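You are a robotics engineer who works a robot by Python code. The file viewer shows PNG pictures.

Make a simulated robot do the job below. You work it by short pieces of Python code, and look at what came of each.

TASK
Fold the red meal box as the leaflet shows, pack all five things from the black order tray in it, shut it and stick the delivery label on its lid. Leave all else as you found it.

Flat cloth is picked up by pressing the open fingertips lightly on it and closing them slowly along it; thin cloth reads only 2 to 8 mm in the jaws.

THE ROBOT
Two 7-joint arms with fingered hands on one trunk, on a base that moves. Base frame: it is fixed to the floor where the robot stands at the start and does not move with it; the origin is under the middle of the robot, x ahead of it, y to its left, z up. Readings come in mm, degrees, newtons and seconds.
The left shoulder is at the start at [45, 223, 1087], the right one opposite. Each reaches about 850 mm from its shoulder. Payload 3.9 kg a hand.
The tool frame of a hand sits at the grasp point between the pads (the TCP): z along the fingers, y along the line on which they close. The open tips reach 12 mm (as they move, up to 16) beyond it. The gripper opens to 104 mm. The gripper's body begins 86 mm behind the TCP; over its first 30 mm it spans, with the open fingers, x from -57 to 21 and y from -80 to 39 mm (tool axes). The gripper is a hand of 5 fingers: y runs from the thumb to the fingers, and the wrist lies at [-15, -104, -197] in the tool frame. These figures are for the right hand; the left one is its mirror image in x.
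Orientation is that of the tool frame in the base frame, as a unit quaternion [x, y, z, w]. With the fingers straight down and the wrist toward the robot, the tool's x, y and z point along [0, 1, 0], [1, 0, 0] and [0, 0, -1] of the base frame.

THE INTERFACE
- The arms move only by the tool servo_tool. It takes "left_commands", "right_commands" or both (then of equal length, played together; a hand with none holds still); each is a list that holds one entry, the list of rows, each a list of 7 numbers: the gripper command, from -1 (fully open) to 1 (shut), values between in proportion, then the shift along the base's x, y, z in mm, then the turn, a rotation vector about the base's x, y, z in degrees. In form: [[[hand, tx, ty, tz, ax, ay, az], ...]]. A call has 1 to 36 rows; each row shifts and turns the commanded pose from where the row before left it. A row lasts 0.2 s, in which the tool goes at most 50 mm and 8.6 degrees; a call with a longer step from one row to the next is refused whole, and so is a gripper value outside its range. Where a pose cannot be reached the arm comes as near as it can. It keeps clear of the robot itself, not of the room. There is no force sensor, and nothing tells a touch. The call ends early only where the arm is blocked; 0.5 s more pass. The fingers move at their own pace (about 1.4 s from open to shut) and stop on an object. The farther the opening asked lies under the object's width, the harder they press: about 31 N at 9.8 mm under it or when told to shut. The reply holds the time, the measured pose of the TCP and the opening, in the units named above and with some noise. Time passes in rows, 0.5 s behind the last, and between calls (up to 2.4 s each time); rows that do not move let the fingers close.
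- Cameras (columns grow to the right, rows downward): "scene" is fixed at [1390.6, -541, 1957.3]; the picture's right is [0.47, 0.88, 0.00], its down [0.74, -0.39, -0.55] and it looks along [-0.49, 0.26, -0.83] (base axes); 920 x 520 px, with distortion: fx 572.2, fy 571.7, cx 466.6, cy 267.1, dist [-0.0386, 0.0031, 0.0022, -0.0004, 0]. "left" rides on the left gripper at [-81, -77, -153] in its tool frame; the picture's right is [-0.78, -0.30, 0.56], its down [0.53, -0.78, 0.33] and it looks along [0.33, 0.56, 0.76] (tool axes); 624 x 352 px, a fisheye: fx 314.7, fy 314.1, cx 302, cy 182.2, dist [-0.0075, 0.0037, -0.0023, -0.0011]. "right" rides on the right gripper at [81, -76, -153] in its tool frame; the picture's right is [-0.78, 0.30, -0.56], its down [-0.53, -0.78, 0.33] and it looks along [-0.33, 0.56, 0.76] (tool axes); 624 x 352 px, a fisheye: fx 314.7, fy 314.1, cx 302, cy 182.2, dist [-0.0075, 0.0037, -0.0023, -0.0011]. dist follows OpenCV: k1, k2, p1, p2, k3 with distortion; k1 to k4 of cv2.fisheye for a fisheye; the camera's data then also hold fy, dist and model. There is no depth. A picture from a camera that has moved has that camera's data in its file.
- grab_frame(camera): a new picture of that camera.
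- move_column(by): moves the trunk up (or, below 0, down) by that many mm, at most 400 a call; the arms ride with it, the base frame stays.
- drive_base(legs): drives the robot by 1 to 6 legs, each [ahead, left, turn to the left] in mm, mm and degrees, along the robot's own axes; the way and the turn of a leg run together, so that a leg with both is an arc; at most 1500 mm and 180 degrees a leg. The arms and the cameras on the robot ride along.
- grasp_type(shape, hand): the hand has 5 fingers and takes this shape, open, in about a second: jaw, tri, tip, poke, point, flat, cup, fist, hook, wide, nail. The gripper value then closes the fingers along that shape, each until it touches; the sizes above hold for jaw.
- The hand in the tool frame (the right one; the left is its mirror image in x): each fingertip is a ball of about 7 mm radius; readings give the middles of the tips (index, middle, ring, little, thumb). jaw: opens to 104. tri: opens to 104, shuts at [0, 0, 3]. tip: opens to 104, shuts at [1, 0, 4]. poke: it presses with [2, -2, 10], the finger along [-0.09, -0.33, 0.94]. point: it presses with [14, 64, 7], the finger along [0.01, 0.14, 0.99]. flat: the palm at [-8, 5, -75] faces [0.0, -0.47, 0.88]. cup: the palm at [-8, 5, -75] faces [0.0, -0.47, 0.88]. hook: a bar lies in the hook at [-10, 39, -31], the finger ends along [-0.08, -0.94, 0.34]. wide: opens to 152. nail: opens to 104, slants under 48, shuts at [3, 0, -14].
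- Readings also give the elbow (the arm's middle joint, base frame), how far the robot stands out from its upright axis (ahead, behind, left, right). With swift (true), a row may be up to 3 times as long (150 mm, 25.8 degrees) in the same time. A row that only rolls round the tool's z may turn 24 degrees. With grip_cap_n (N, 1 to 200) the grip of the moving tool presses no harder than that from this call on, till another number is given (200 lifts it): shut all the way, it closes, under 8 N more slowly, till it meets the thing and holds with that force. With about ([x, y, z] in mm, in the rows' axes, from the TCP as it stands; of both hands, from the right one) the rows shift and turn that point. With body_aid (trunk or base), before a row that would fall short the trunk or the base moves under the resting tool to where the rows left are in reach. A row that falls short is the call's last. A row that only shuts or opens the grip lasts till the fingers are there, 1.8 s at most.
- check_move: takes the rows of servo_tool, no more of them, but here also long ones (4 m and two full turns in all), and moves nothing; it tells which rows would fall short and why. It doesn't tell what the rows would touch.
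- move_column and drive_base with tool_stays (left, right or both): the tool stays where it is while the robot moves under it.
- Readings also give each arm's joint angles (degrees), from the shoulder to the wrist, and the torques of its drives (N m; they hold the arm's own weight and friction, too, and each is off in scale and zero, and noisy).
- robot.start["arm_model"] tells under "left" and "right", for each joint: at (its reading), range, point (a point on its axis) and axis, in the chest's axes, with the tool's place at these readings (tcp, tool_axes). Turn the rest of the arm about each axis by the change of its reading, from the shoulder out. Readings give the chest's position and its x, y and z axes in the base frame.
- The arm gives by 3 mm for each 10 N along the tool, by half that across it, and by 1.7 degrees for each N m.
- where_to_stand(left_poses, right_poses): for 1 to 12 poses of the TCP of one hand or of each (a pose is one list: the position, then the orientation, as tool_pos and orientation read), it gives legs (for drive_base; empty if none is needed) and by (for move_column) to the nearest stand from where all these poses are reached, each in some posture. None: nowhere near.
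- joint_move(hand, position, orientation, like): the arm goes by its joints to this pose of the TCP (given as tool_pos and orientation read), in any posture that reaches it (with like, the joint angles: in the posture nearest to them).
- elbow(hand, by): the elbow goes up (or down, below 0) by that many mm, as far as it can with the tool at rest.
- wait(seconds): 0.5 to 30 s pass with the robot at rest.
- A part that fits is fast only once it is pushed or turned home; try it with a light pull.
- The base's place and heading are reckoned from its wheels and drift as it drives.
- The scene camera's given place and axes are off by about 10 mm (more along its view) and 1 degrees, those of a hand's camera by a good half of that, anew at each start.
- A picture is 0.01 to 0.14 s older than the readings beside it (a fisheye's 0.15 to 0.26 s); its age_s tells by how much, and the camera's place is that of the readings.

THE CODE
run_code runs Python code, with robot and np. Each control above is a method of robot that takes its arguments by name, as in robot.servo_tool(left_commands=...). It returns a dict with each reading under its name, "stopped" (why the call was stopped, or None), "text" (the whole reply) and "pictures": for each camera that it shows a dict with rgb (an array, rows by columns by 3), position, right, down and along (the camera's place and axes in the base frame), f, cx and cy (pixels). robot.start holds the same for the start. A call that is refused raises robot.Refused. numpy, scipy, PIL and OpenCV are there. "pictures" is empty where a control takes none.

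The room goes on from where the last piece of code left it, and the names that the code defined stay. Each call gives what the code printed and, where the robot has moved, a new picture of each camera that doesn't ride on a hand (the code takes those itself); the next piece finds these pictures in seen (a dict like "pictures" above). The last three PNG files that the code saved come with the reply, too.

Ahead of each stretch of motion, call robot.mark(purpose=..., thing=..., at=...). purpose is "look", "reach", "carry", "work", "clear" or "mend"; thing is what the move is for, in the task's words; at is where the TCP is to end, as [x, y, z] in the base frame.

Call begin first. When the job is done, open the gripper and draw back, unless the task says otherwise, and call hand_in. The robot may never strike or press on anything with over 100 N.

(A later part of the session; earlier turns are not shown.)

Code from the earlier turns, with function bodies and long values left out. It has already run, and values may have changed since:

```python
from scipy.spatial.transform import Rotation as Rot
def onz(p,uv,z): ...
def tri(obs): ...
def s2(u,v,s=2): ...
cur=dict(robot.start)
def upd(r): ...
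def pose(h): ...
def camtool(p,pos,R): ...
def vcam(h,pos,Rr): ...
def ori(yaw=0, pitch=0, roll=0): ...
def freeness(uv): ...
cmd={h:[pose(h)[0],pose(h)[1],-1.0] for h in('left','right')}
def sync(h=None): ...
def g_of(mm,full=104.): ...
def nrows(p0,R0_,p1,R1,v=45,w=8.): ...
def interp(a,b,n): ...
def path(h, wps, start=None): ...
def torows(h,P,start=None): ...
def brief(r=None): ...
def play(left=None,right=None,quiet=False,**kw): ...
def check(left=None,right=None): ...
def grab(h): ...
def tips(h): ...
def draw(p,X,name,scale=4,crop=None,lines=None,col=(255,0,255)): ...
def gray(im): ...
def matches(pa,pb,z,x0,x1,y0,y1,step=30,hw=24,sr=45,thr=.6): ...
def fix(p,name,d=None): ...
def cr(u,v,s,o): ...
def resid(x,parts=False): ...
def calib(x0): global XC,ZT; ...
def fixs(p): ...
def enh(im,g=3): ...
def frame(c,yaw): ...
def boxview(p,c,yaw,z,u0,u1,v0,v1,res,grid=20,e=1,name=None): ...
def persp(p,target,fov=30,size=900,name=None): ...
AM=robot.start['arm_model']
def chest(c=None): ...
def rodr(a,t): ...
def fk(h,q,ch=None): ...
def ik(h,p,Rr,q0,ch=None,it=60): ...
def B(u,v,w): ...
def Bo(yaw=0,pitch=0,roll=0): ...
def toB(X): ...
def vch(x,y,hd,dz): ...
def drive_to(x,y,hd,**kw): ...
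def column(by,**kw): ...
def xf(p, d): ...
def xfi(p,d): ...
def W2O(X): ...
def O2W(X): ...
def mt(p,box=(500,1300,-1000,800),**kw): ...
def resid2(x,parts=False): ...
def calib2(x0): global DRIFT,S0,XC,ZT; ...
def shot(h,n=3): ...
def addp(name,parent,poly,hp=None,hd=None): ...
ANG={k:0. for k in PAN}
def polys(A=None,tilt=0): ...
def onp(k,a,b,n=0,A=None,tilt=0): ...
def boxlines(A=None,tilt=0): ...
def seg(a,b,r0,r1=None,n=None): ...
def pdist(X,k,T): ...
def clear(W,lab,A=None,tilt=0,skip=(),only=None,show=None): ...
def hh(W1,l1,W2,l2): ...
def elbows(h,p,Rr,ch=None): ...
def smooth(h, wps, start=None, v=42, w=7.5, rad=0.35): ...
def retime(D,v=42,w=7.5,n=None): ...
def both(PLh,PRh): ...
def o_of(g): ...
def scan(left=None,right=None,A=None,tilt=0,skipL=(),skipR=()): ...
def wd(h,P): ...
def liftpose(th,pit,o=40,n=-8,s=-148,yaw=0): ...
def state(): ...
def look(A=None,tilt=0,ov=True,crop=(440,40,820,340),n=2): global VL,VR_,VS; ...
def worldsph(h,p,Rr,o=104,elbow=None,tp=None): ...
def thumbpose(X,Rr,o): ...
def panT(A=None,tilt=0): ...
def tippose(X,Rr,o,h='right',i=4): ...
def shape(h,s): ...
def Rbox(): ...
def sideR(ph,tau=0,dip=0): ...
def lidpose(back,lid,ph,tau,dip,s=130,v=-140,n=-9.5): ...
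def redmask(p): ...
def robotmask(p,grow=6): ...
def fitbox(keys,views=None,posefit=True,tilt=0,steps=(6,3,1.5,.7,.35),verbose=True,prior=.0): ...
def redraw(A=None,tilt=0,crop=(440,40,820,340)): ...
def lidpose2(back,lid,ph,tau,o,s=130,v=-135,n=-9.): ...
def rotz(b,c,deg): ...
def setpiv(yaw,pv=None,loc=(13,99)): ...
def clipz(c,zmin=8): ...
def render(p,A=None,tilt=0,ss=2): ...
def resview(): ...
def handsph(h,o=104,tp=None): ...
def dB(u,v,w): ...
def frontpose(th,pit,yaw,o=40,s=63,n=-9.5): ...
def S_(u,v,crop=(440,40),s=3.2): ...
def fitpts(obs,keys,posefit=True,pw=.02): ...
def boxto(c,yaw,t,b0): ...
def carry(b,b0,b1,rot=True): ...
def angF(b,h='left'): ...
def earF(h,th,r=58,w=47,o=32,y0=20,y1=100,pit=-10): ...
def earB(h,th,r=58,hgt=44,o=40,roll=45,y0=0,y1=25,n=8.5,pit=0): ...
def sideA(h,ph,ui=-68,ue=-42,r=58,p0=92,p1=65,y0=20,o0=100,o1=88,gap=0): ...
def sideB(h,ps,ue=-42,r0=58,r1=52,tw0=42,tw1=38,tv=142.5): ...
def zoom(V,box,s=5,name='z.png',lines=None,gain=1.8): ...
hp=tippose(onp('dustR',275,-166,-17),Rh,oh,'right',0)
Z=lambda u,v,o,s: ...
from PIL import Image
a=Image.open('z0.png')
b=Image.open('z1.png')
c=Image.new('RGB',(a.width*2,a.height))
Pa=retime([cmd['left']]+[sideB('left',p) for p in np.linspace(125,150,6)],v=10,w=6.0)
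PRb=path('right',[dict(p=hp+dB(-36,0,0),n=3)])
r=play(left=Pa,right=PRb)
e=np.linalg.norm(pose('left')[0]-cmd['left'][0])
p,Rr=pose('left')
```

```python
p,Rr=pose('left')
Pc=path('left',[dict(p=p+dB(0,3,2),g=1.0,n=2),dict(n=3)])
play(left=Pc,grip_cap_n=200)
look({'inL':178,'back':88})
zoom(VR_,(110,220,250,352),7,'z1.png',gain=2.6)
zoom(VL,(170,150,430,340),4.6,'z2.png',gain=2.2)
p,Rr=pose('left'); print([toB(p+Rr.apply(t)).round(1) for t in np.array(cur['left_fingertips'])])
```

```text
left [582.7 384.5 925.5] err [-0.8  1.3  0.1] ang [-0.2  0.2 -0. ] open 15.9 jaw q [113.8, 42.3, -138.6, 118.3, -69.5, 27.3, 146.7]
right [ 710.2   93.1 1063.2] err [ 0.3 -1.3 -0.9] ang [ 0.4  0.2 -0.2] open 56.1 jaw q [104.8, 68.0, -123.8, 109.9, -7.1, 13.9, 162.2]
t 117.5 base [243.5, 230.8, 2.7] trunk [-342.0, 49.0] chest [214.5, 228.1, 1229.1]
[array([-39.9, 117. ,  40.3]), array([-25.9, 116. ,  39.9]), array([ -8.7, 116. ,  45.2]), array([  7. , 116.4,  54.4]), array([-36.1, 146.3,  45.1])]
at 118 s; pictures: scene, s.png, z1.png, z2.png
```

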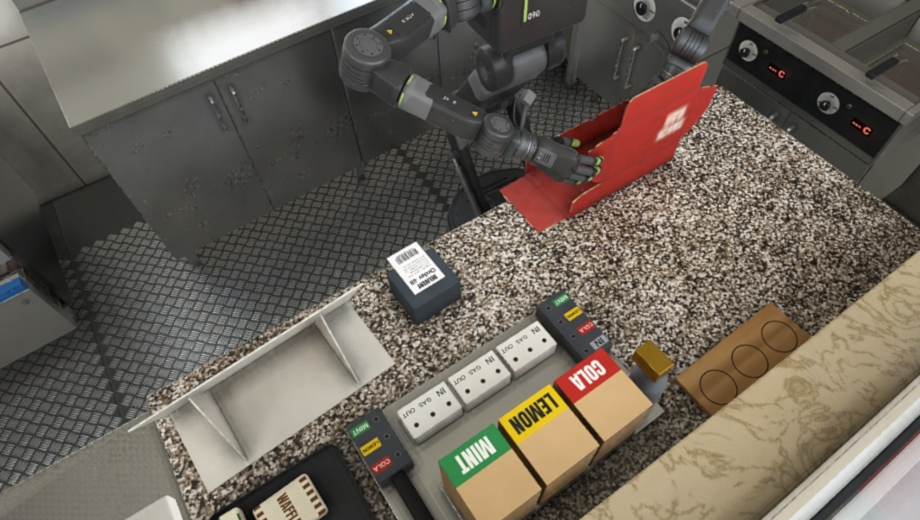

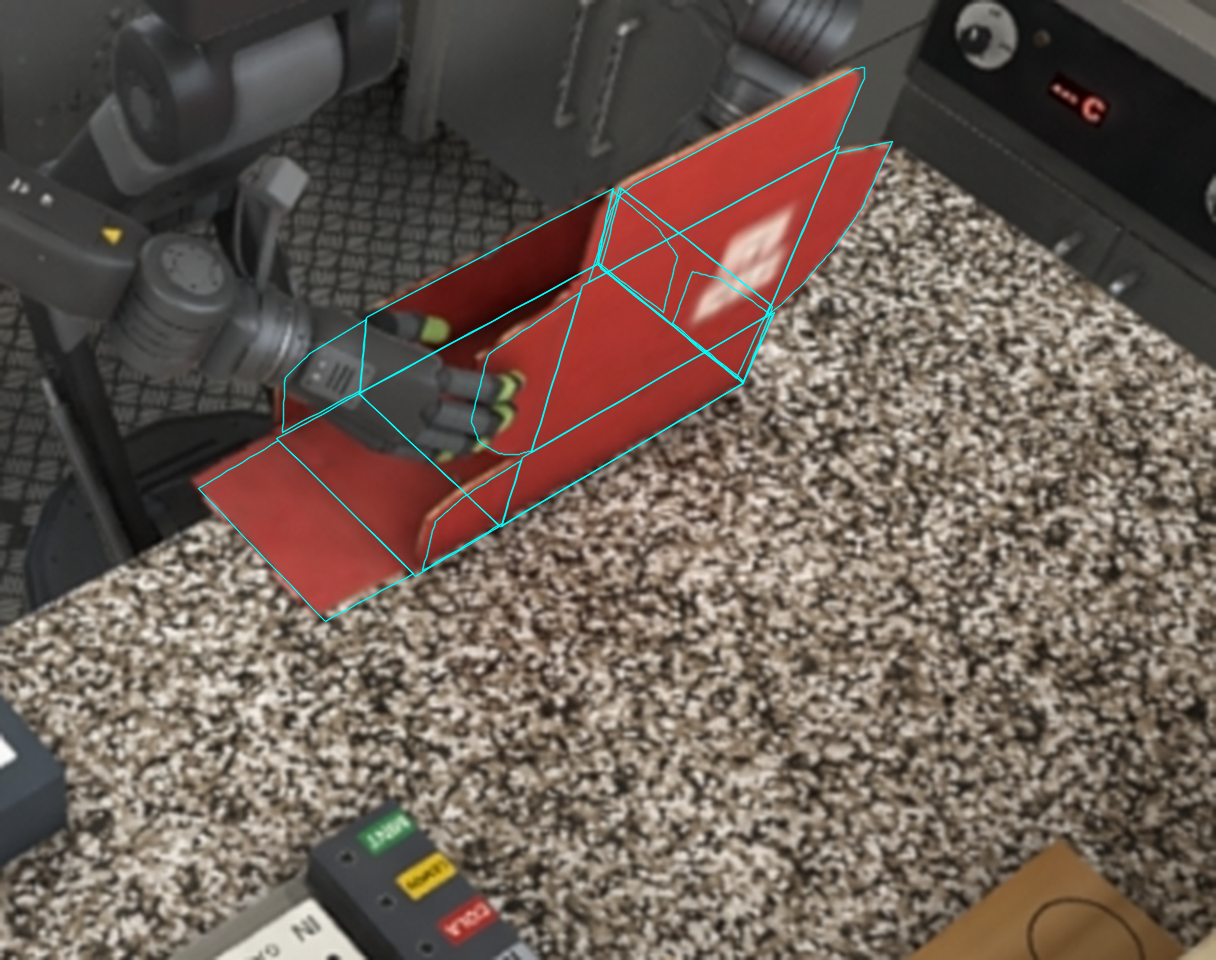

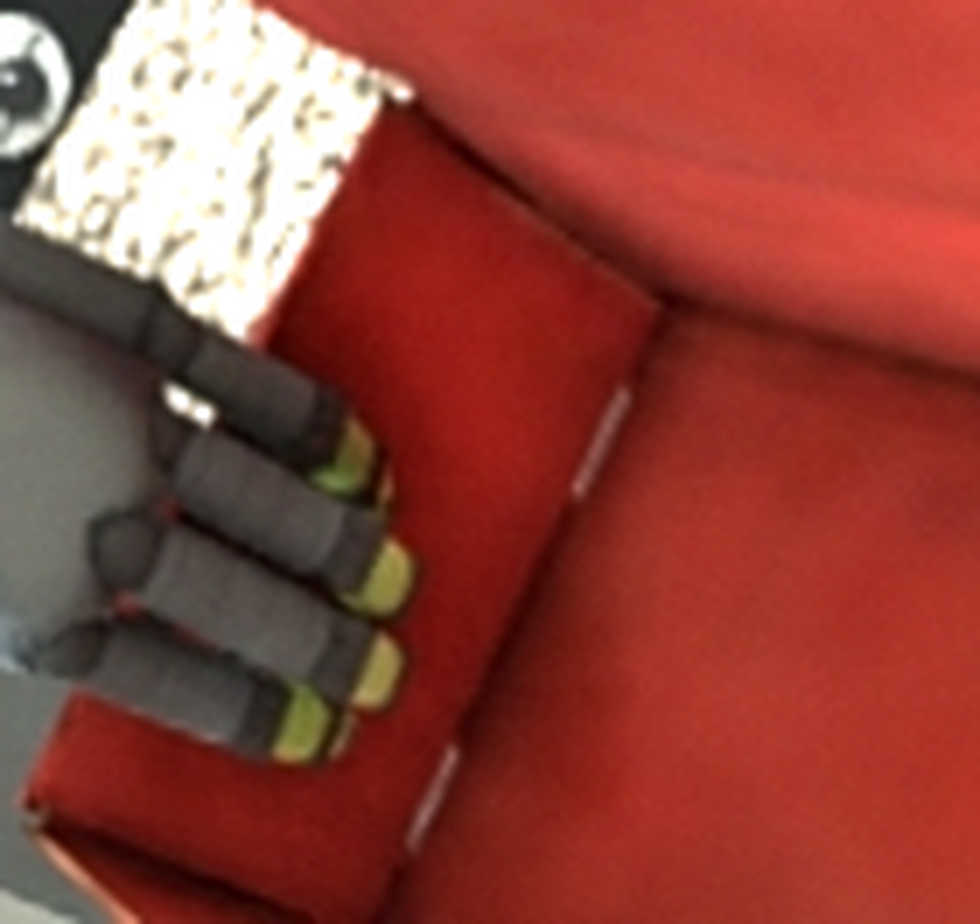

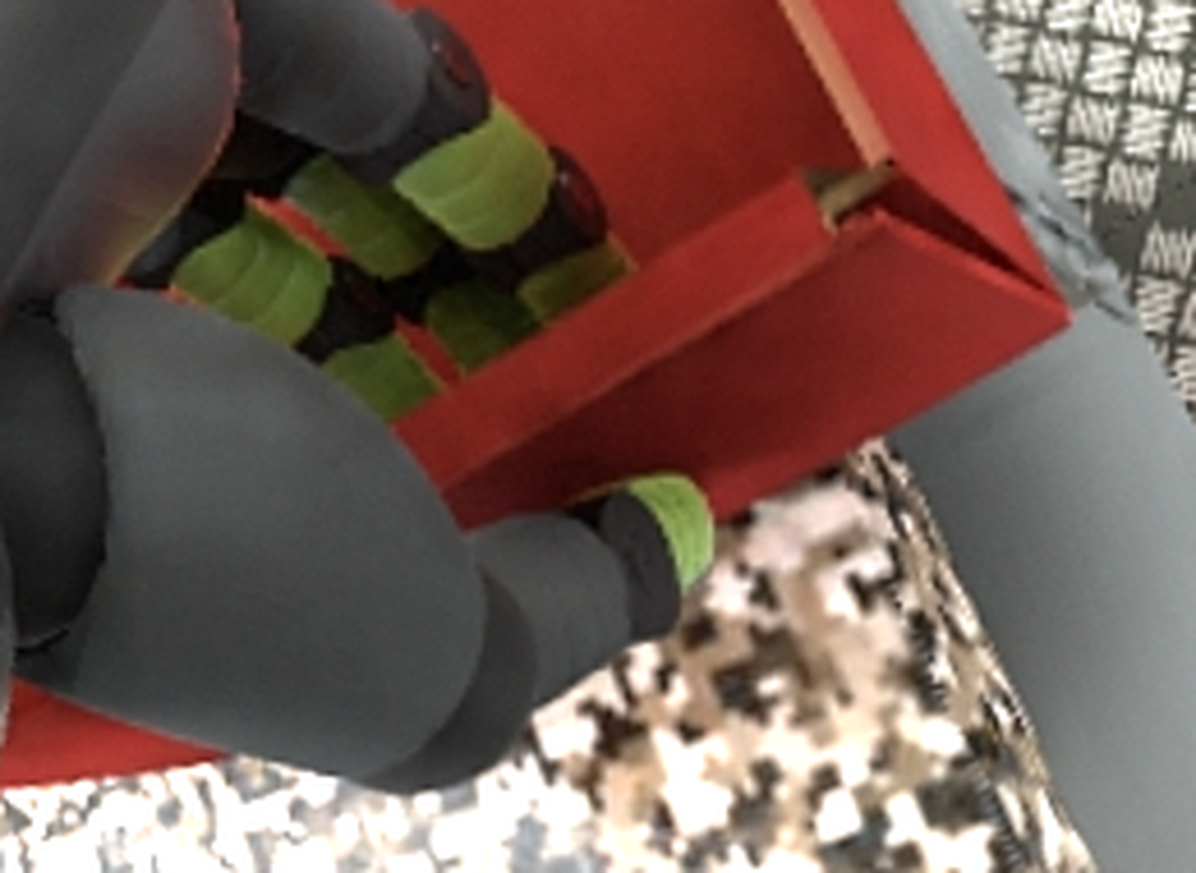

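```python
VL2=shot('left',6); VR2=shot('right',6)
zoom(VL2,(130,0,330,130),6,'z1.png',boxlines({'inL':178,'back':88}),gain=2.2)
zoom(VR2,(110,220,450,352),3.6,'z2.png',boxlines({'inL':178,'back':88}),gain=2.4)
for uv in [(625,392),(580,495),(455,748),(412,850),(665,300)]:
    print(toB(onz(VR_,Z(*uv,(110,220),7),884.5)).round(1))
print(toB(onz(VR_,Z(33,822,(110,220),7),880.2+83)).round(1), toB(onz(VR_,Z(22,795,(110,220),7),880.2+86)).round(1))
for uv in [(805,172),(828,230),(880,212),(890,160)]: print(toB(onz(VL,Z(*uv,(170,150),4.6),880.2+85)).round(1))
print(toB(onz(VL,Z(1070,318,(170,150),4.6),881)).round(1))
```

```text
[[ 61.1 121.2   4.3]]
[[ 34.7 120.    4.3]]
[[-30.8 122.9   4.3]]
[[-56.6 122.1   4.3]]
[[ 85.1 122.5   4.3]]
[[-87.2 140.6  83. ]] [[-83.3 144.   86. ]]
[[-82.2 134.1  85. ]]
[[-81.6 139.9  85. ]]
[[-86.5 141.1  85. ]]
[[-89.5 137.6  85. ]]
[[-84.8 140.6   0.8]]
at 118 s; pictures: z1.png, z2.png
```

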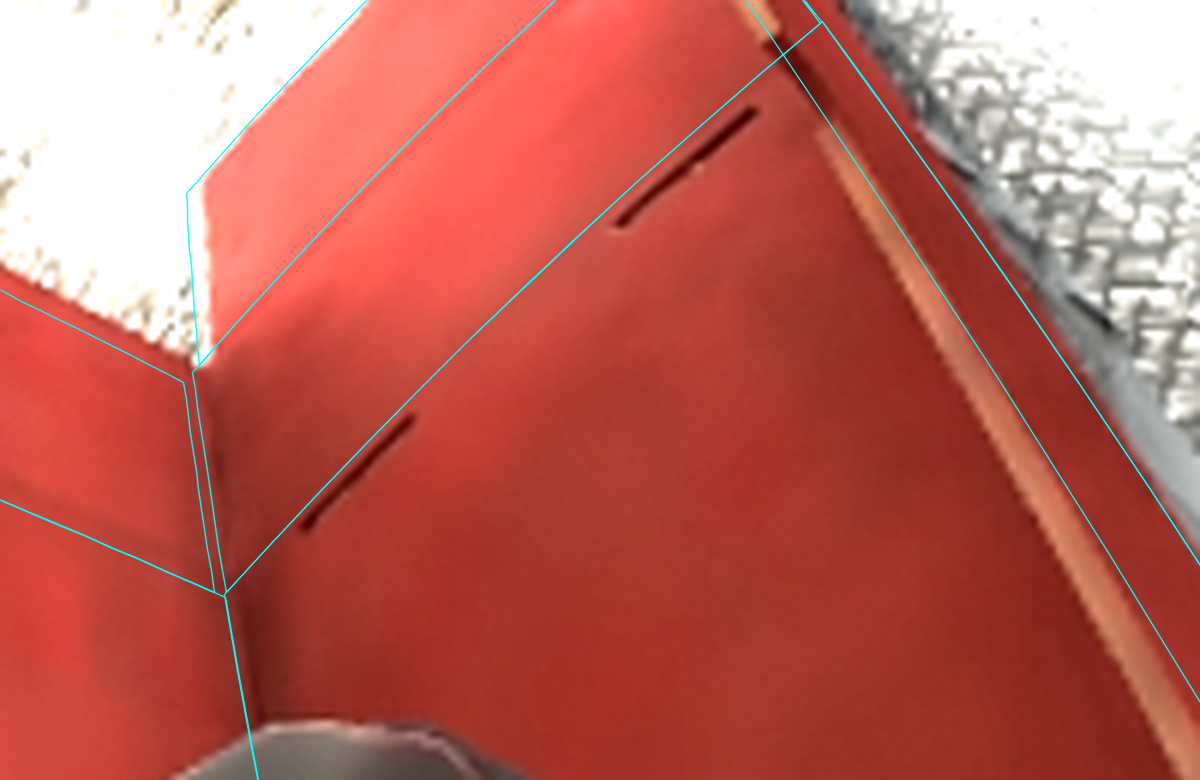

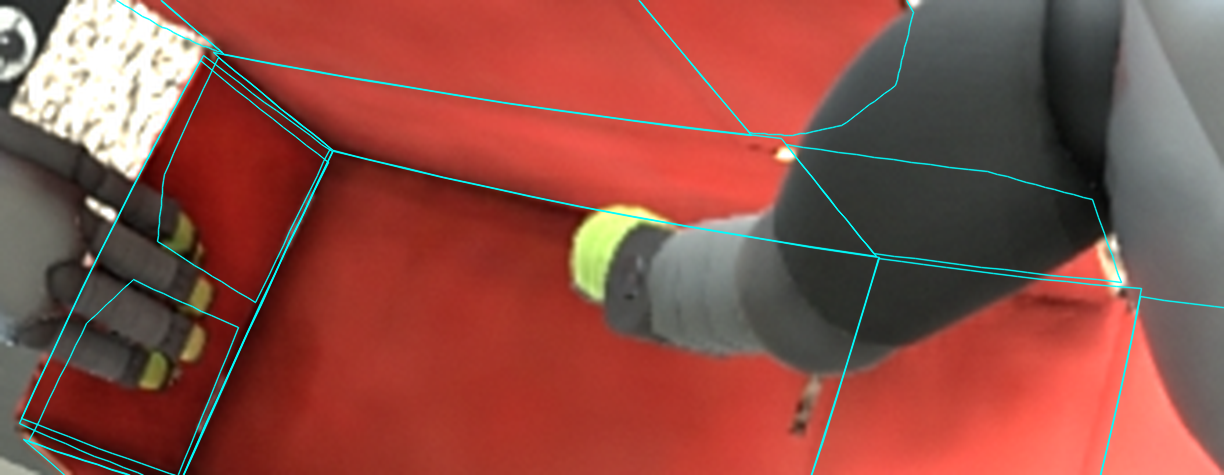

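```python
def rotabout(b,c,axis,deg):
    Rz=Rot.from_rotvec(np.radians(deg)*np.array(axis)/np.linalg.norm(axis)); return [Rz.apply(b[0]-c)+c,Rz*b[1],b[2]]
cpt=B(-36,139,45); b0=list(cmd['left'])
Pd=[rotabout(b0,cpt,dB(-1,0,0),a) for a in (4,8,11,14,14)]
print(toB(Pd[-1][0]+Pd[-1][1].apply([-5,15,3])),toB(b0[0]+b0[1].apply([-5,15,3])))
print(check(left=Pd))
play(left=Pd)
look({'inL':178,'back':88})
zoom(VR_,(110,220,250,352),7,'z1.png',gain=2.6)
zoom(VL,(170,150,430,340),4.6,'z2.png',gain=2.2)
p,Rr=pose('left'); print([toB(p+Rr.apply(t)).round(1) for t in np.array(cur['left_fingertips'])])
```

```text
[-39.7 115.5  45.9] [-39.7 116.   40.1]
every row is in reach
left fingertips at the last pose, as now bent (base frame): [[579.0, 372.0, 927.0], [595.0, 373.0, 927.0], [611.0, 375.0, 931.0], [626.0, 379.0, 941.0], [581.0, 392.0, 928.0]]
left [581.  384.4 927.8] err [-2.4  0.9  0.3] ang [ 0.4  0.2 -0.4] open 10.6 jaw q [103.0, 56.1, -127.0, 117.6, -58.7, 28.9, 126.2]
right [ 710.3   93.3 1063. ] err [ 0.4 -1.1 -1.1] ang [ 0.4  0.2 -0.2] open 55.9 jaw q [107.0, 68.1, -125.1, 110.3, -7.6, 14.0, 163.6]
t 119.7 base [243.5, 230.7, 2.7] trunk [-342.0, 49.0] chest [217.9, 228.5, 1222.0]
[array([-38.4, 120.6,  46.3]), array([-25.7, 120.5,  44.9]), array([-10. , 120.1,  49.5]), array([  6.1, 121.2,  60.3]), array([-37. , 139.6,  47.2])]
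at 120 s; pictures: scene, s.png, z1.png, z2.png
```

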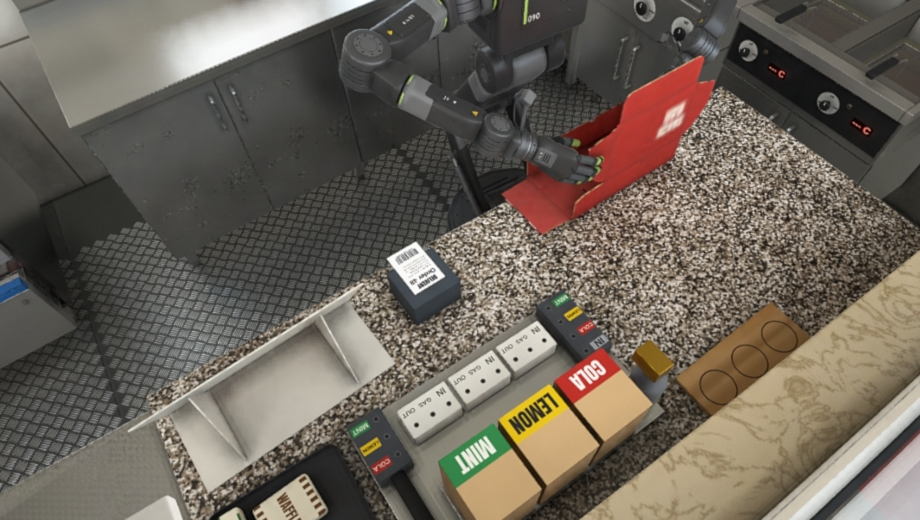

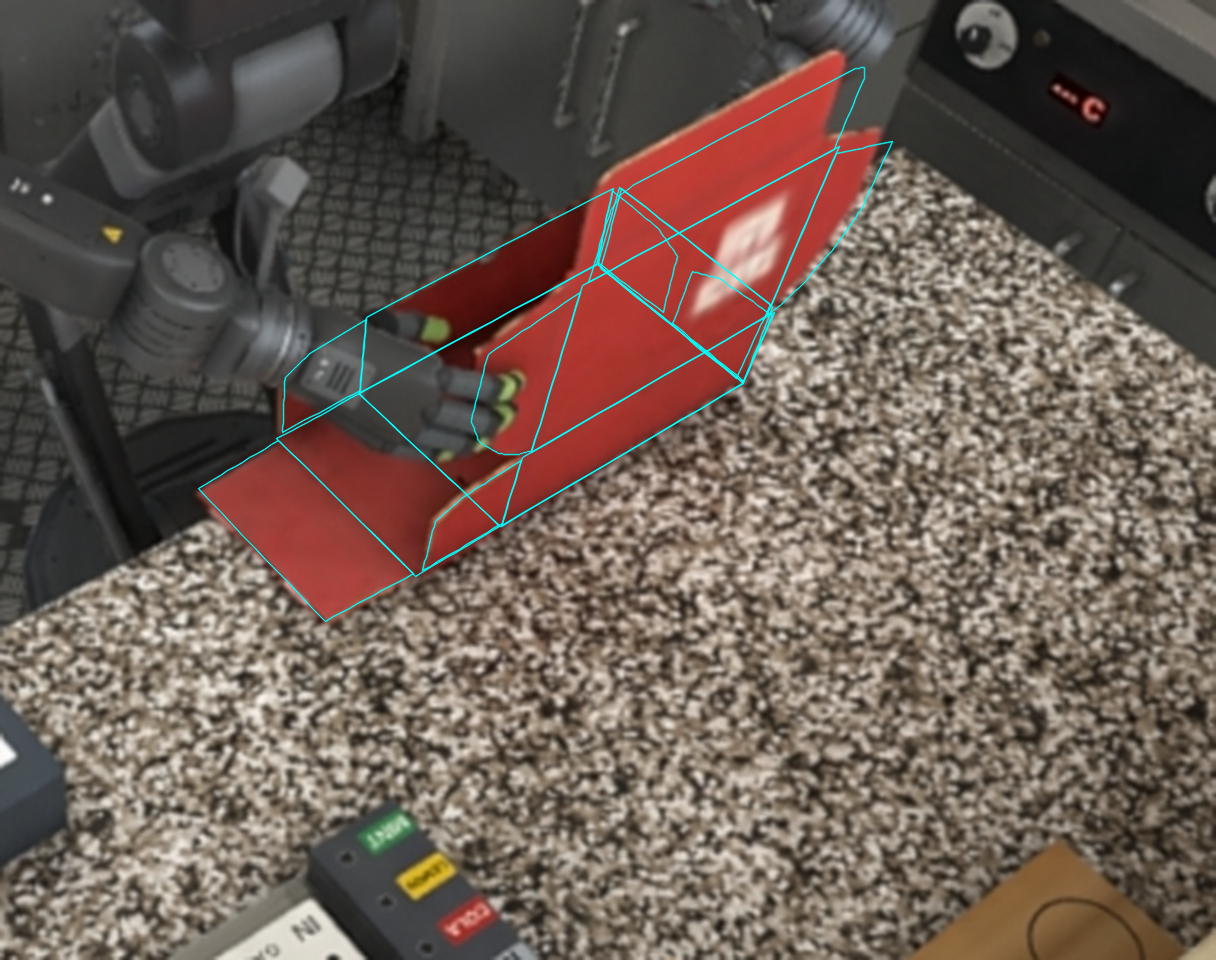

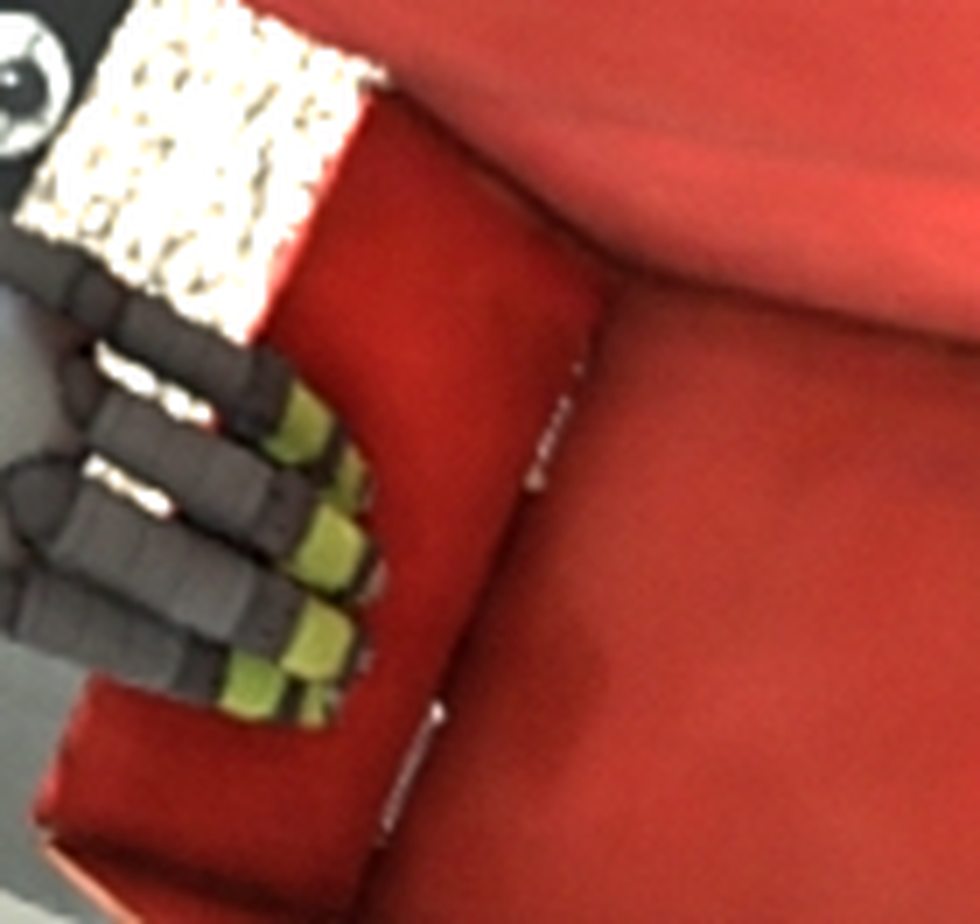

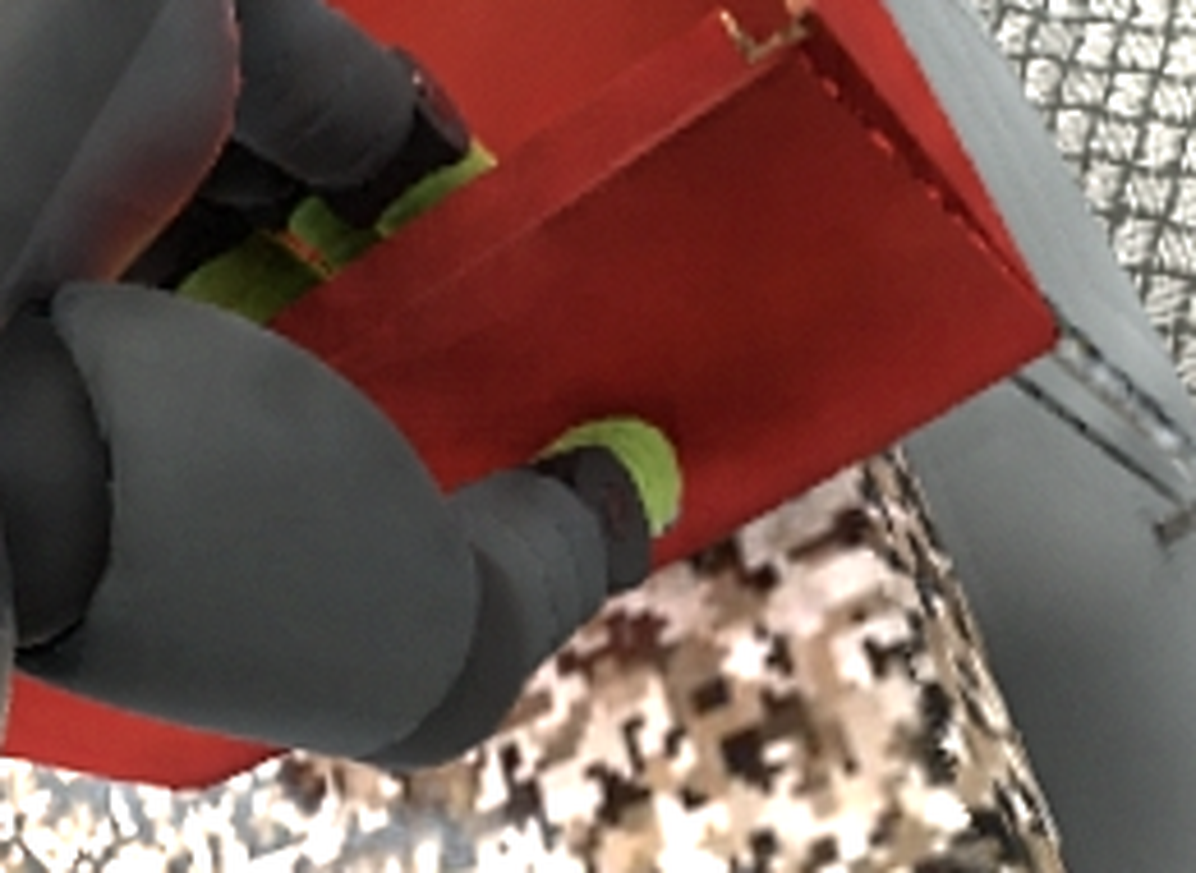

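```python
b1=list(cmd['left']); cpt=B(-36,133,46)
Pe=[rotabout(b1,cpt,dB(-1,0,0),a) for a in (-5,-9)]
Pe=[[b[0]+[0,0,-2*(i+1)],b[1],1.0] for i,b in enumerate(Pe)]
Pe+=[[Pe[-1][0],Pe[-1][1],g] for g in (g_of(12),g_of(24),g_of(38))]
play(left=Pe)
look({'inL':178,'back':88})
zoom(VR_,(110,220,250,352),7,'z1.png',gain=2.6)
zoom(VL,(170,120,430,340),4.2,'z2.png',gain=2.2)
```

```text
left [582.6 385.1 923.5] err [-0.8  1.8  0.4] ang [ 0.2  0.3 -0.1] open 37.4 jaw q [105.6, 50.1, -128.9, 118.0, -71.7, 31.5, 143.1]
right [ 710.3   93.1 1062.8] err [ 0.4 -1.3 -1.3] ang [ 0.4  0.2 -0.2] open 55.6 jaw q [105.4, 68.0, -124.2, 110.0, -7.2, 14.0, 162.6]
t 121.8 base [243.5, 230.7, 2.7] trunk [-337.0, 55.0] chest [214.7, 228.3, 1227.1]
at 122 s; pictures: scene, s.png, z1.png, z2.png
```

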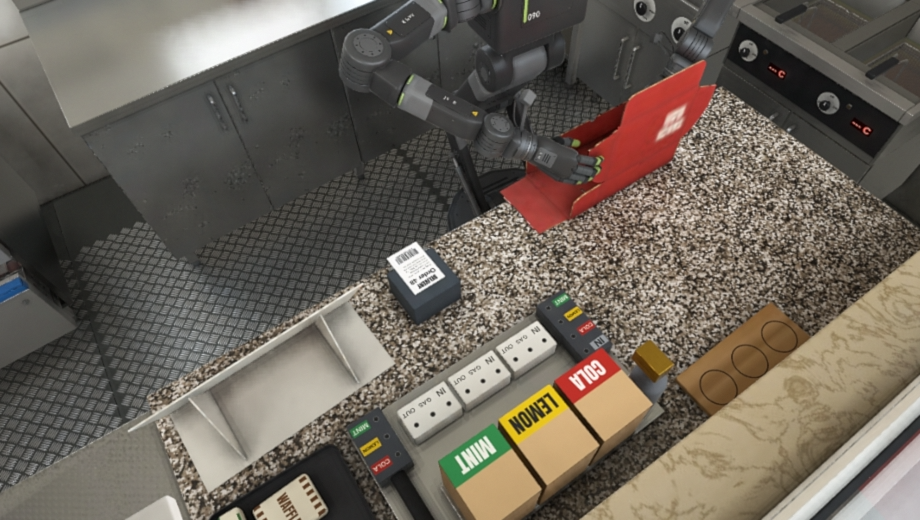

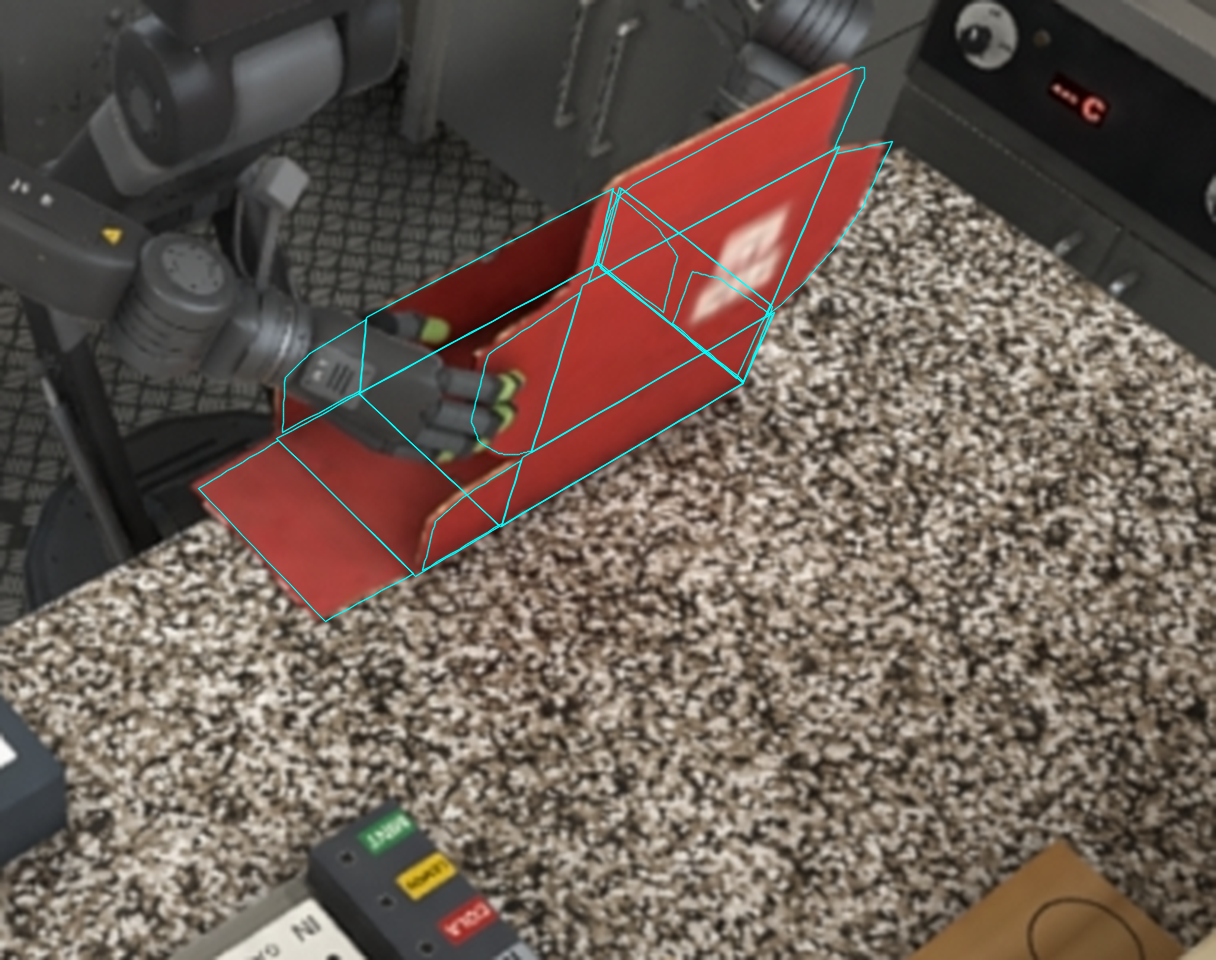

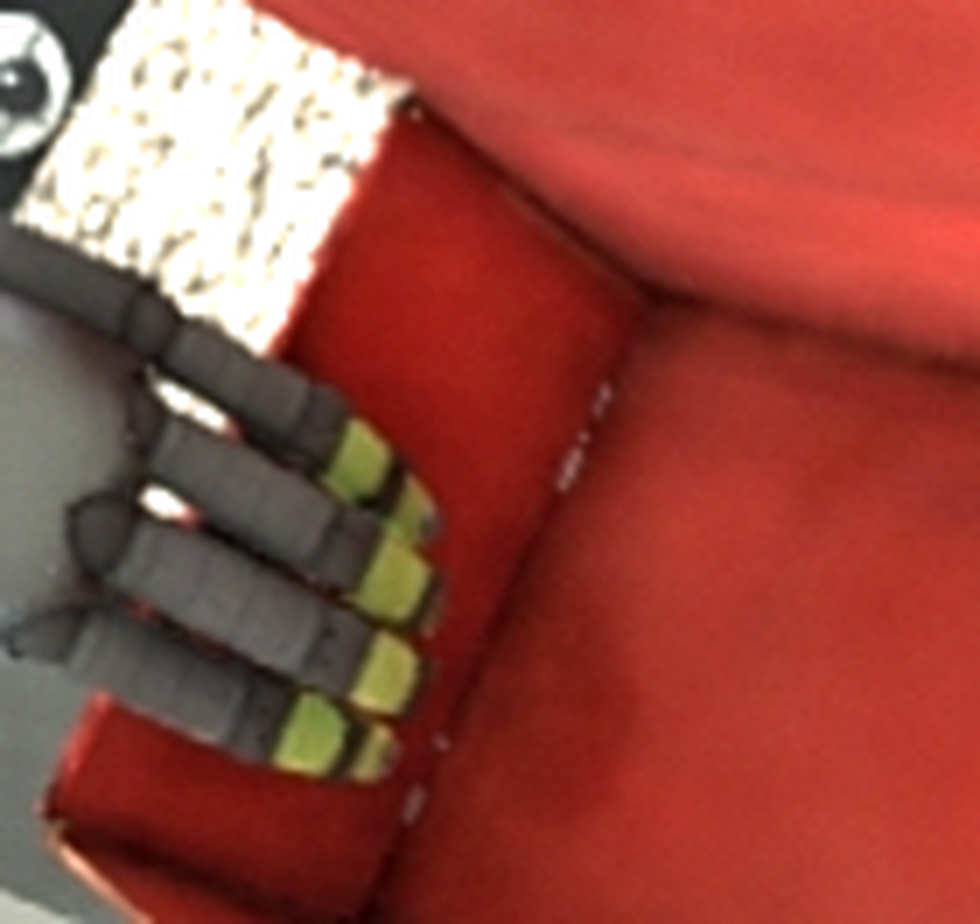

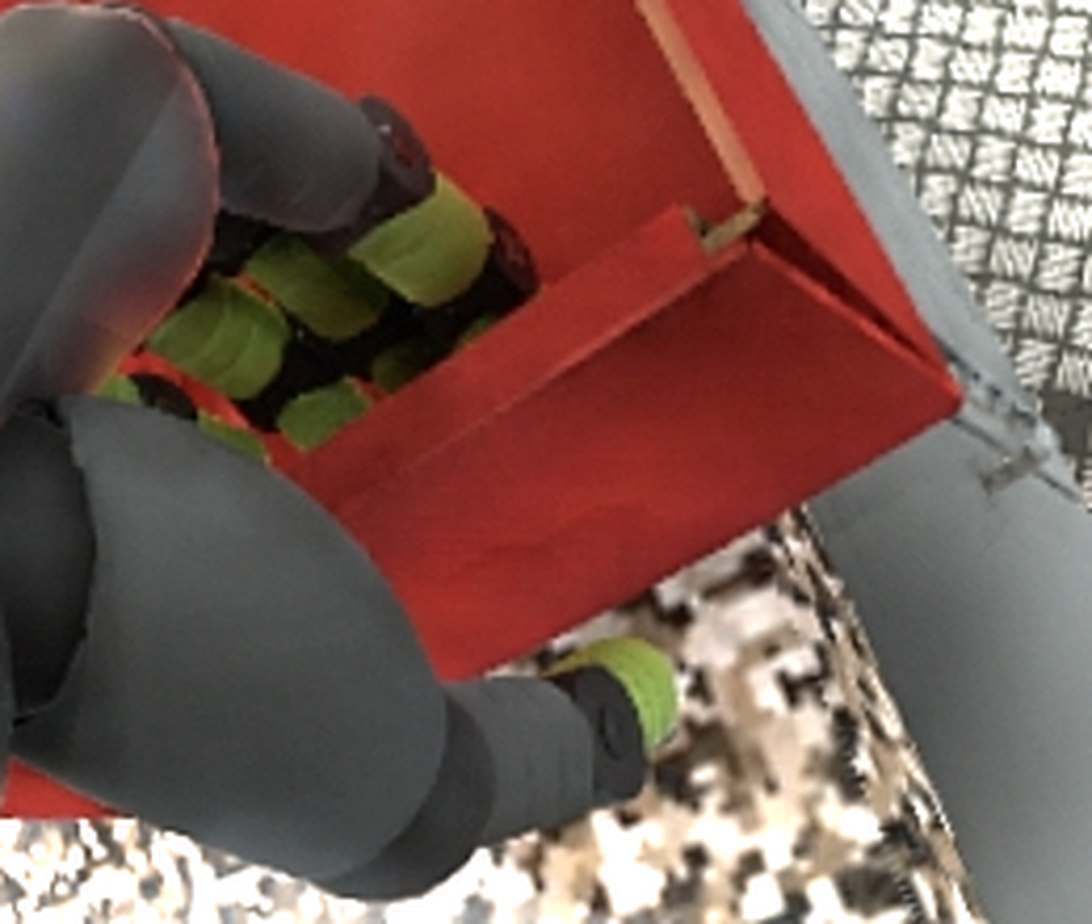

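```python
ANG.update(inL=178,sideL=90,beL=90,feL=90,back=88,lid=1,front=87)
fitpts([(VS,'inR',(80,-301),S_(323,622)),(VS,'inR',(-80,-301),S_(194,485)),(VS,'tuck',(411,110),S_(845,65)),(VL,'base',(-86.5,138.5),Z(960,402,(170,120),4.2)),(VL,'front',(-167.5,134),Z(763,200,(170,120),4.2)),(VR_,'base',(85,127),Z(648,298,(110,220),7))],['front','lid'],True)
sync('left')
Lh=dict(p=B(8,48,6),R=Bo(-72),g=g_of(80))
wl=[dict(p=B(-33,130,104),g=g_of(44),r=18),dict(p=B(-8,62,104),R=Bo(-80),g=g_of(70),r=25),dict(p=B(8,48,30),R=Lh['R'],g=Lh['g'],r=8),dict(p=B(8,48,17))]
PL=smooth('left',wl,v=36); PL+=path('left',[dict(p=Lh['p'],n=2)],start=PL[-1])
scan(left=PL); print(wd('left',PL))
kf=dict(pit=-16,y0=22)
a0=earF('right',0,**kf); a0[0]=a0[0]+dB(-8,0,0)
wr=[dict(p=cmd['right'][0]+dB(6,-55,0),r=20),dict(p=B(-25,-225,150),R=Bo(12,-10,28),g=g_of(44),r=40),dict(p=a0[0]+dB(4,-6,62),R=a0[1],g=a0[2],r=20),dict(p=a0[0])]
PR=smooth('right',wr,v=42,w=8.2)
scan(right=PR); print(wd('right',PR))
PR2=retime([PR[-1]]+[earF('right',t,**kf) for t in np.linspace(0,135,28)],v=30,w=7.5)
print(wd('right',PR2))
print(check(left=PL,right=PR+PR2))
```

```text
rms 1.18 c [633.1 255.1 880.2] yaw 6.5 {'front': 88.2, 'lid': 2.5}
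0 l [-34, 132, 78] (19.4, 'tip0', 'feL') tab 67 hh (241.2, 'f2', 'tip4')
1 l [-28, 116, 104] (14.5, 'tip4', 'inL') tab 93 hh (218.6, 'f2', 'tip4')
2 l [-16, 83, 104] (11.4, 'tip4', 'inL') tab 93 hh (184.0, 'f1', 'tip4')
3 l [-4, 59, 85] (20.7, 'thumb', 'inL') tab 75 hh (163.7, 'f0', 'tip4')
4 l [3, 52, 51] (18.0, 'thumb', 'inL') tab 42 hh (169.2, 'f0', 'tip4')
5 l [8, 48, 17] (3.5, 'tip1', 'base') tab 7 hh (183.9, 'f0', 'tip4')
6 l [8, 48, 12] (-2.0, 'tip1', 'base') tab 2 hh (187.1, 'f0', 'tip4')
7 l [8, 48, 6] (-7.5, 'tip1', 'base') tab -4 hh (190.4, 'f0', 'tip4')
[355, 354, 361, 369, 379, 391, 393, 395]
0 r [62, -209, 184] (8.4, 'tip0', 'dustR') tab 148 hh (294.0, 'f2', 'tip4')
1 r [46, -224, 177] (12.5, 'tip0', 'dustR') tab 145 hh (306.4, 'f3', 'tip0')
2 r [28, -224, 170] (21.3, 'f0', 'dustR') tab 142 hh (298.9, 'f3', 'tip0')
3 r [10, -224, 163] (31.4, 'f0', 'dustR') tab 137 hh (292.5, 'f2', 'tip0')
4 r [-8, -223, 155] (35.9, 'f0', 'dustR') tab 131 hh (285.7, 'f2', 'tip0')
5 r [-25, -219, 147] (44.9, 'f0', 'dustR') tab 124 hh (278.2, 'f2', 'tip0')
6 r [-40, -213, 136] (55.9, 'f1', 'dustR') tab 116 hh (269.2, 'f1', 'tip0')
7 r [-54, -204, 125] (51.3, 'tip4', 'feR') tab 108 hh (258.0, 'f1', 'f0')
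8 r [-67, -194, 113] (36.0, 'tip4', 'feR') tab 97 hh (241.5, 'f1', 'f0')
9 r [-78, -185, 83] (9.7, 'tip4', 'feR') tab 68 hh (222.7, 'f1', 'f0')
10 r [-81, -181, 43] (6.8, 'thumb', 'feR') tab 28 hh (217.4, 'f1', 'f0')
[416, 414, 401, 387, 371, 353, 334, 314, 295, 284, 290]
[302, 309, 317, 326, 336, 346, 358, 370, 380, 388, 394, 398]
left hand would fall short: row 6 (row 6: joint 3, 7 at its end (1 is at the shoulder); short by 35.0 mm and 3.0 degrees; another posture of the arm reaches the last pose; with body_aid the robot looks for a place from which the rows are in reach)
right hand would fall short: row 4, 5, 6, 7, 8, 9, 10 (row 4: joint 3, 7 at its end (1 is at the shoulder); short by 16.0 mm and 7.0 degrees; another posture of the arm reaches the last pose; with body_aid the robot looks for a place from which the rows are in reach)
left fingertips at the last pose, as now bent (base frame): [[641.0, 277.0, 883.0], [657.0, 284.0, 883.0], [672.0, 290.0, 887.0], [686.0, 294.0, 900.0], [625.0, 328.0, 884.0]]
right fingertips at the last pose, as now bent (base frame): [[583.0, 207.0, 925.0], [599.0, 212.0, 925.0], [614.0, 217.0, 929.0], [628.0, 223.0, 941.0], [609.0, 141.0, 926.0]]
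at 122 s; pictures: scene
```

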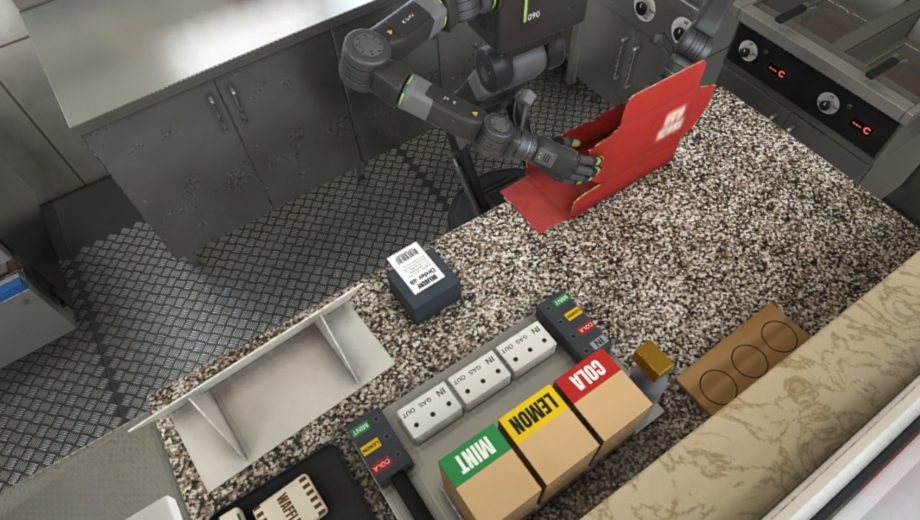

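```python
Lh=dict(p=B(-8,46,6),R=Bo(-88),g=g_of(80))
wl=[dict(p=B(-33,130,104),g=g_of(44),r=18),dict(p=B(-14,60,104),R=Bo(-89),g=g_of(70),r=25),dict(p=B(-8,46,30),R=Lh['R'],g=Lh['g'],r=8),dict(p=B(-8,46,17))]
PL=smooth('left',wl,v=36); PL+=path('left',[dict(p=Lh['p'],n=2)],start=PL[-1])
print(check(left=PL))
def postures(h,p,Rr,n=40,seed=0):
    rs=np.random.RandomState(seed); rg=np.array(AM[h]['range']); out=[]
    for i in range(n):
        q,e,pts=ik(h,p,Rr,rs.uniform(rg[:,0],rg[:,1])*.8+rg.mean(1)*.2)
        if e<1: out.append((float(np.min(np.minimum(q-rg[:,0],rg[:,1]-q))),q.round(),pts[3].round()))
    out.sort(key=lambda x:-x[0]); return out
def jsim(h,q0,q1,n=10,o=50,A=None):
    x0=fk(h,q0)[0]; 
    for t in np.linspace(0,1,n+1):
        x,M,pts,_=fk(h,np.array(q0)*(1-t)+np.array(q1)*t); W,lab=worldsph(h,x,Rot.from_matrix(M),o)
        print(round(t,2),toB(x).round(),clear(W,lab,A),'zmin',round(float((W[:,2]-W[:,3]).min()-ZT)),'elb',pts[3].round())
pt=a0[0]+dB(4,-6,70)
for x in postures('right',pt,a0[1])[:8]: print(x)
q0=ik('right',cmd['right'][0]+dB(6,-55,0),cmd['right'][1],cur['right_joint angles'])[0]; print(q0.round())
```

```text
every row is in reach
left fingertips at the last pose, as now bent (base frame): [[618.0, 273.0, 883.0], [635.0, 275.0, 883.0], [651.0, 277.0, 887.0], [666.0, 277.0, 900.0], [616.0, 326.0, 884.0]]
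(9.667855924046933, array([-47., 133.,  36., 134.,  77., -45.,  59.]), array([ 455., -217., 1370.]))
(9.667847796906528, array([-47., 133.,  36., 134.,  77., -45.,  59.]), array([ 455., -217., 1371.]))
(9.667418613127666, array([-46., 134.,  34., 134.,  77., -43.,  60.]), array([ 455., -212., 1378.]))
(9.663189165431191, array([-45., 134.,  34., 134.,  77., -43.,  60.]), array([ 455., -211., 1379.]))
(9.66217419882318, array([ 93.,  61., -96., 134.,  72., -72.,  50.]), array([ 451., -262., 1231.]))
(9.661686875992757, array([  88.,   62.,  -91.,  134., -109.,   75., -131.]), array([ 450., -262., 1220.]))
(9.66067881664975, array([ 71.,  60., -71., 134.,  69., -83.,  46.]), array([ 447., -259., 1172.]))
(9.660344659339302, array([ 64.,  59., -64., 134.,  68., -87.,  45.]), array([ 446., -255., 1153.]))
[ 110.   70. -130.  103.   -3.   24.  157.]
at 122 s; pictures: scene
```

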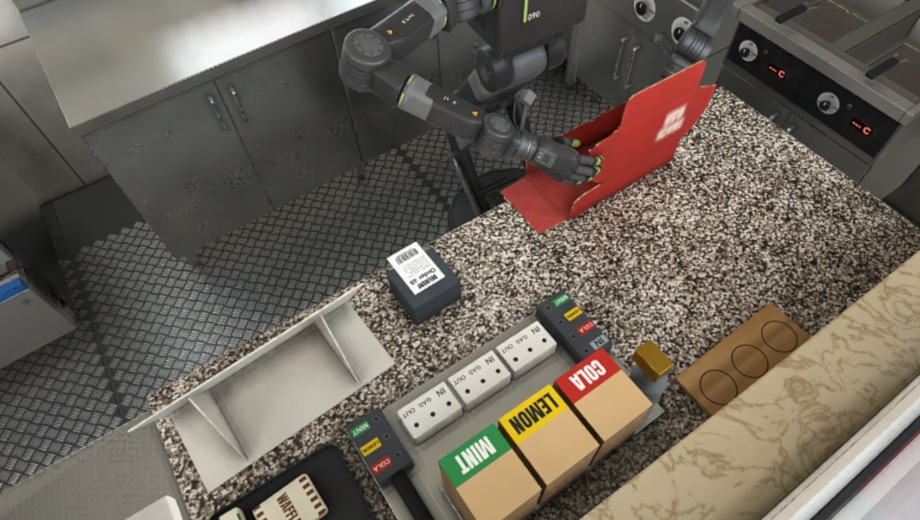

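```python
for like in ([93,61,-96,134,72,-72,50],[75,60,-76,134,69,-81,47]):
    q1=ik('right',pt,a0[1],like,it=20)[0]; print(q1.round())
    jsim('right',q0,q1)
```

```text
[ 92.  62. -95. 134.  72. -73.  50.]
0.0 [  64. -223.  184.] (18.1, 'tip0', 'dustR') zmin 148 elb [ 400. -289. 1257.]
0.1 [  84. -209.  197.] (25.1, 'tip4', 'dustR') zmin 166 elb [ 406. -287. 1256.]
0.2 [  99. -199.  203.] (7.1, 'tip4', 'dustR') zmin 178 elb [ 411. -284. 1254.]
0.3 [ 107. -192.  203.] (-1.0, 'tip4', 'dustR') zmin 182 elb [ 417. -282. 1252.]
0.4 [ 107. -186.  195.] (-1.0, 'tip4', 'dustR') zmin 179 elb [ 422. -279. 1250.]
0.5 [  99. -182.  182.] (8.4, 'tip4', 'dustR') zmin 166 elb [ 427. -276. 1247.]
0.6 [  80. -178.  165.] (13.9, 'f0', 'dustR') zmin 151 elb [ 432. -273. 1244.]
0.7 [  52. -175.  147.] (-8.4, 'f0', 'dustR') zmin 135 elb [ 437. -271. 1241.]
0.8 [  15. -175.  131.] (3.5, 'f1', 'dustR') zmin 120 elb [ 442. -268. 1238.]
0.9 [ -29. -179.  119.] (39.6, 'f2', 'dustR') zmin 104 elb [ 446. -265. 1234.]
1.0 [ -77. -187.  113.] (36.1, 'tip0', 'feR') zmin 95 elb [ 451. -262. 1230.]
[ 75.  61. -77. 134.  70. -81.  47.]
0.0 [  64. -223.  184.] (18.1, 'tip0', 'dustR') zmin 148 elb [ 400. -289. 1257.]
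0.1 [  87. -208.  197.] (21.8, 'tip4', 'dustR') zmin 166 elb [ 407. -286. 1253.]
0.2 [ 104. -196.  203.] (2.4, 'tip4', 'dustR') zmin 178 elb [ 414. -284. 1247.]
0.3 [ 113. -189.  202.] (-6.9, 'tip4', 'dustR') zmin 182 elb [ 420. -281. 1242.]
0.4 [ 114. -183.  194.] (-7.4, 'tip4', 'dustR') zmin 178 elb [ 425. -278. 1235.]
0.5 [ 105. -179.  181.] (2.3, 'tip4', 'dustR') zmin 164 elb [ 431. -275. 1228.]
0.6 [  85. -175.  163.] (13.9, 'f0', 'dustR') zmin 148 elb [ 435. -272. 1221.]
0.7 [  56. -173.  145.] (-10.0, 'f0', 'dustR') zmin 132 elb [ 439. -269. 1213.]
0.8 [  17. -174.  129.] (1.9, 'f1', 'dustR') zmin 118 elb [ 443. -266. 1204.]
0.9 [ -28. -178.  118.] (39.2, 'f2', 'dustR') zmin 103 elb [ 446. -263. 1195.]
1.0 [ -77. -187.  113.] (36.1, 'tip0', 'feR') zmin 95 elb [ 448. -261. 1186.]
at 122 s; pictures: none, as the robot has not moved
```

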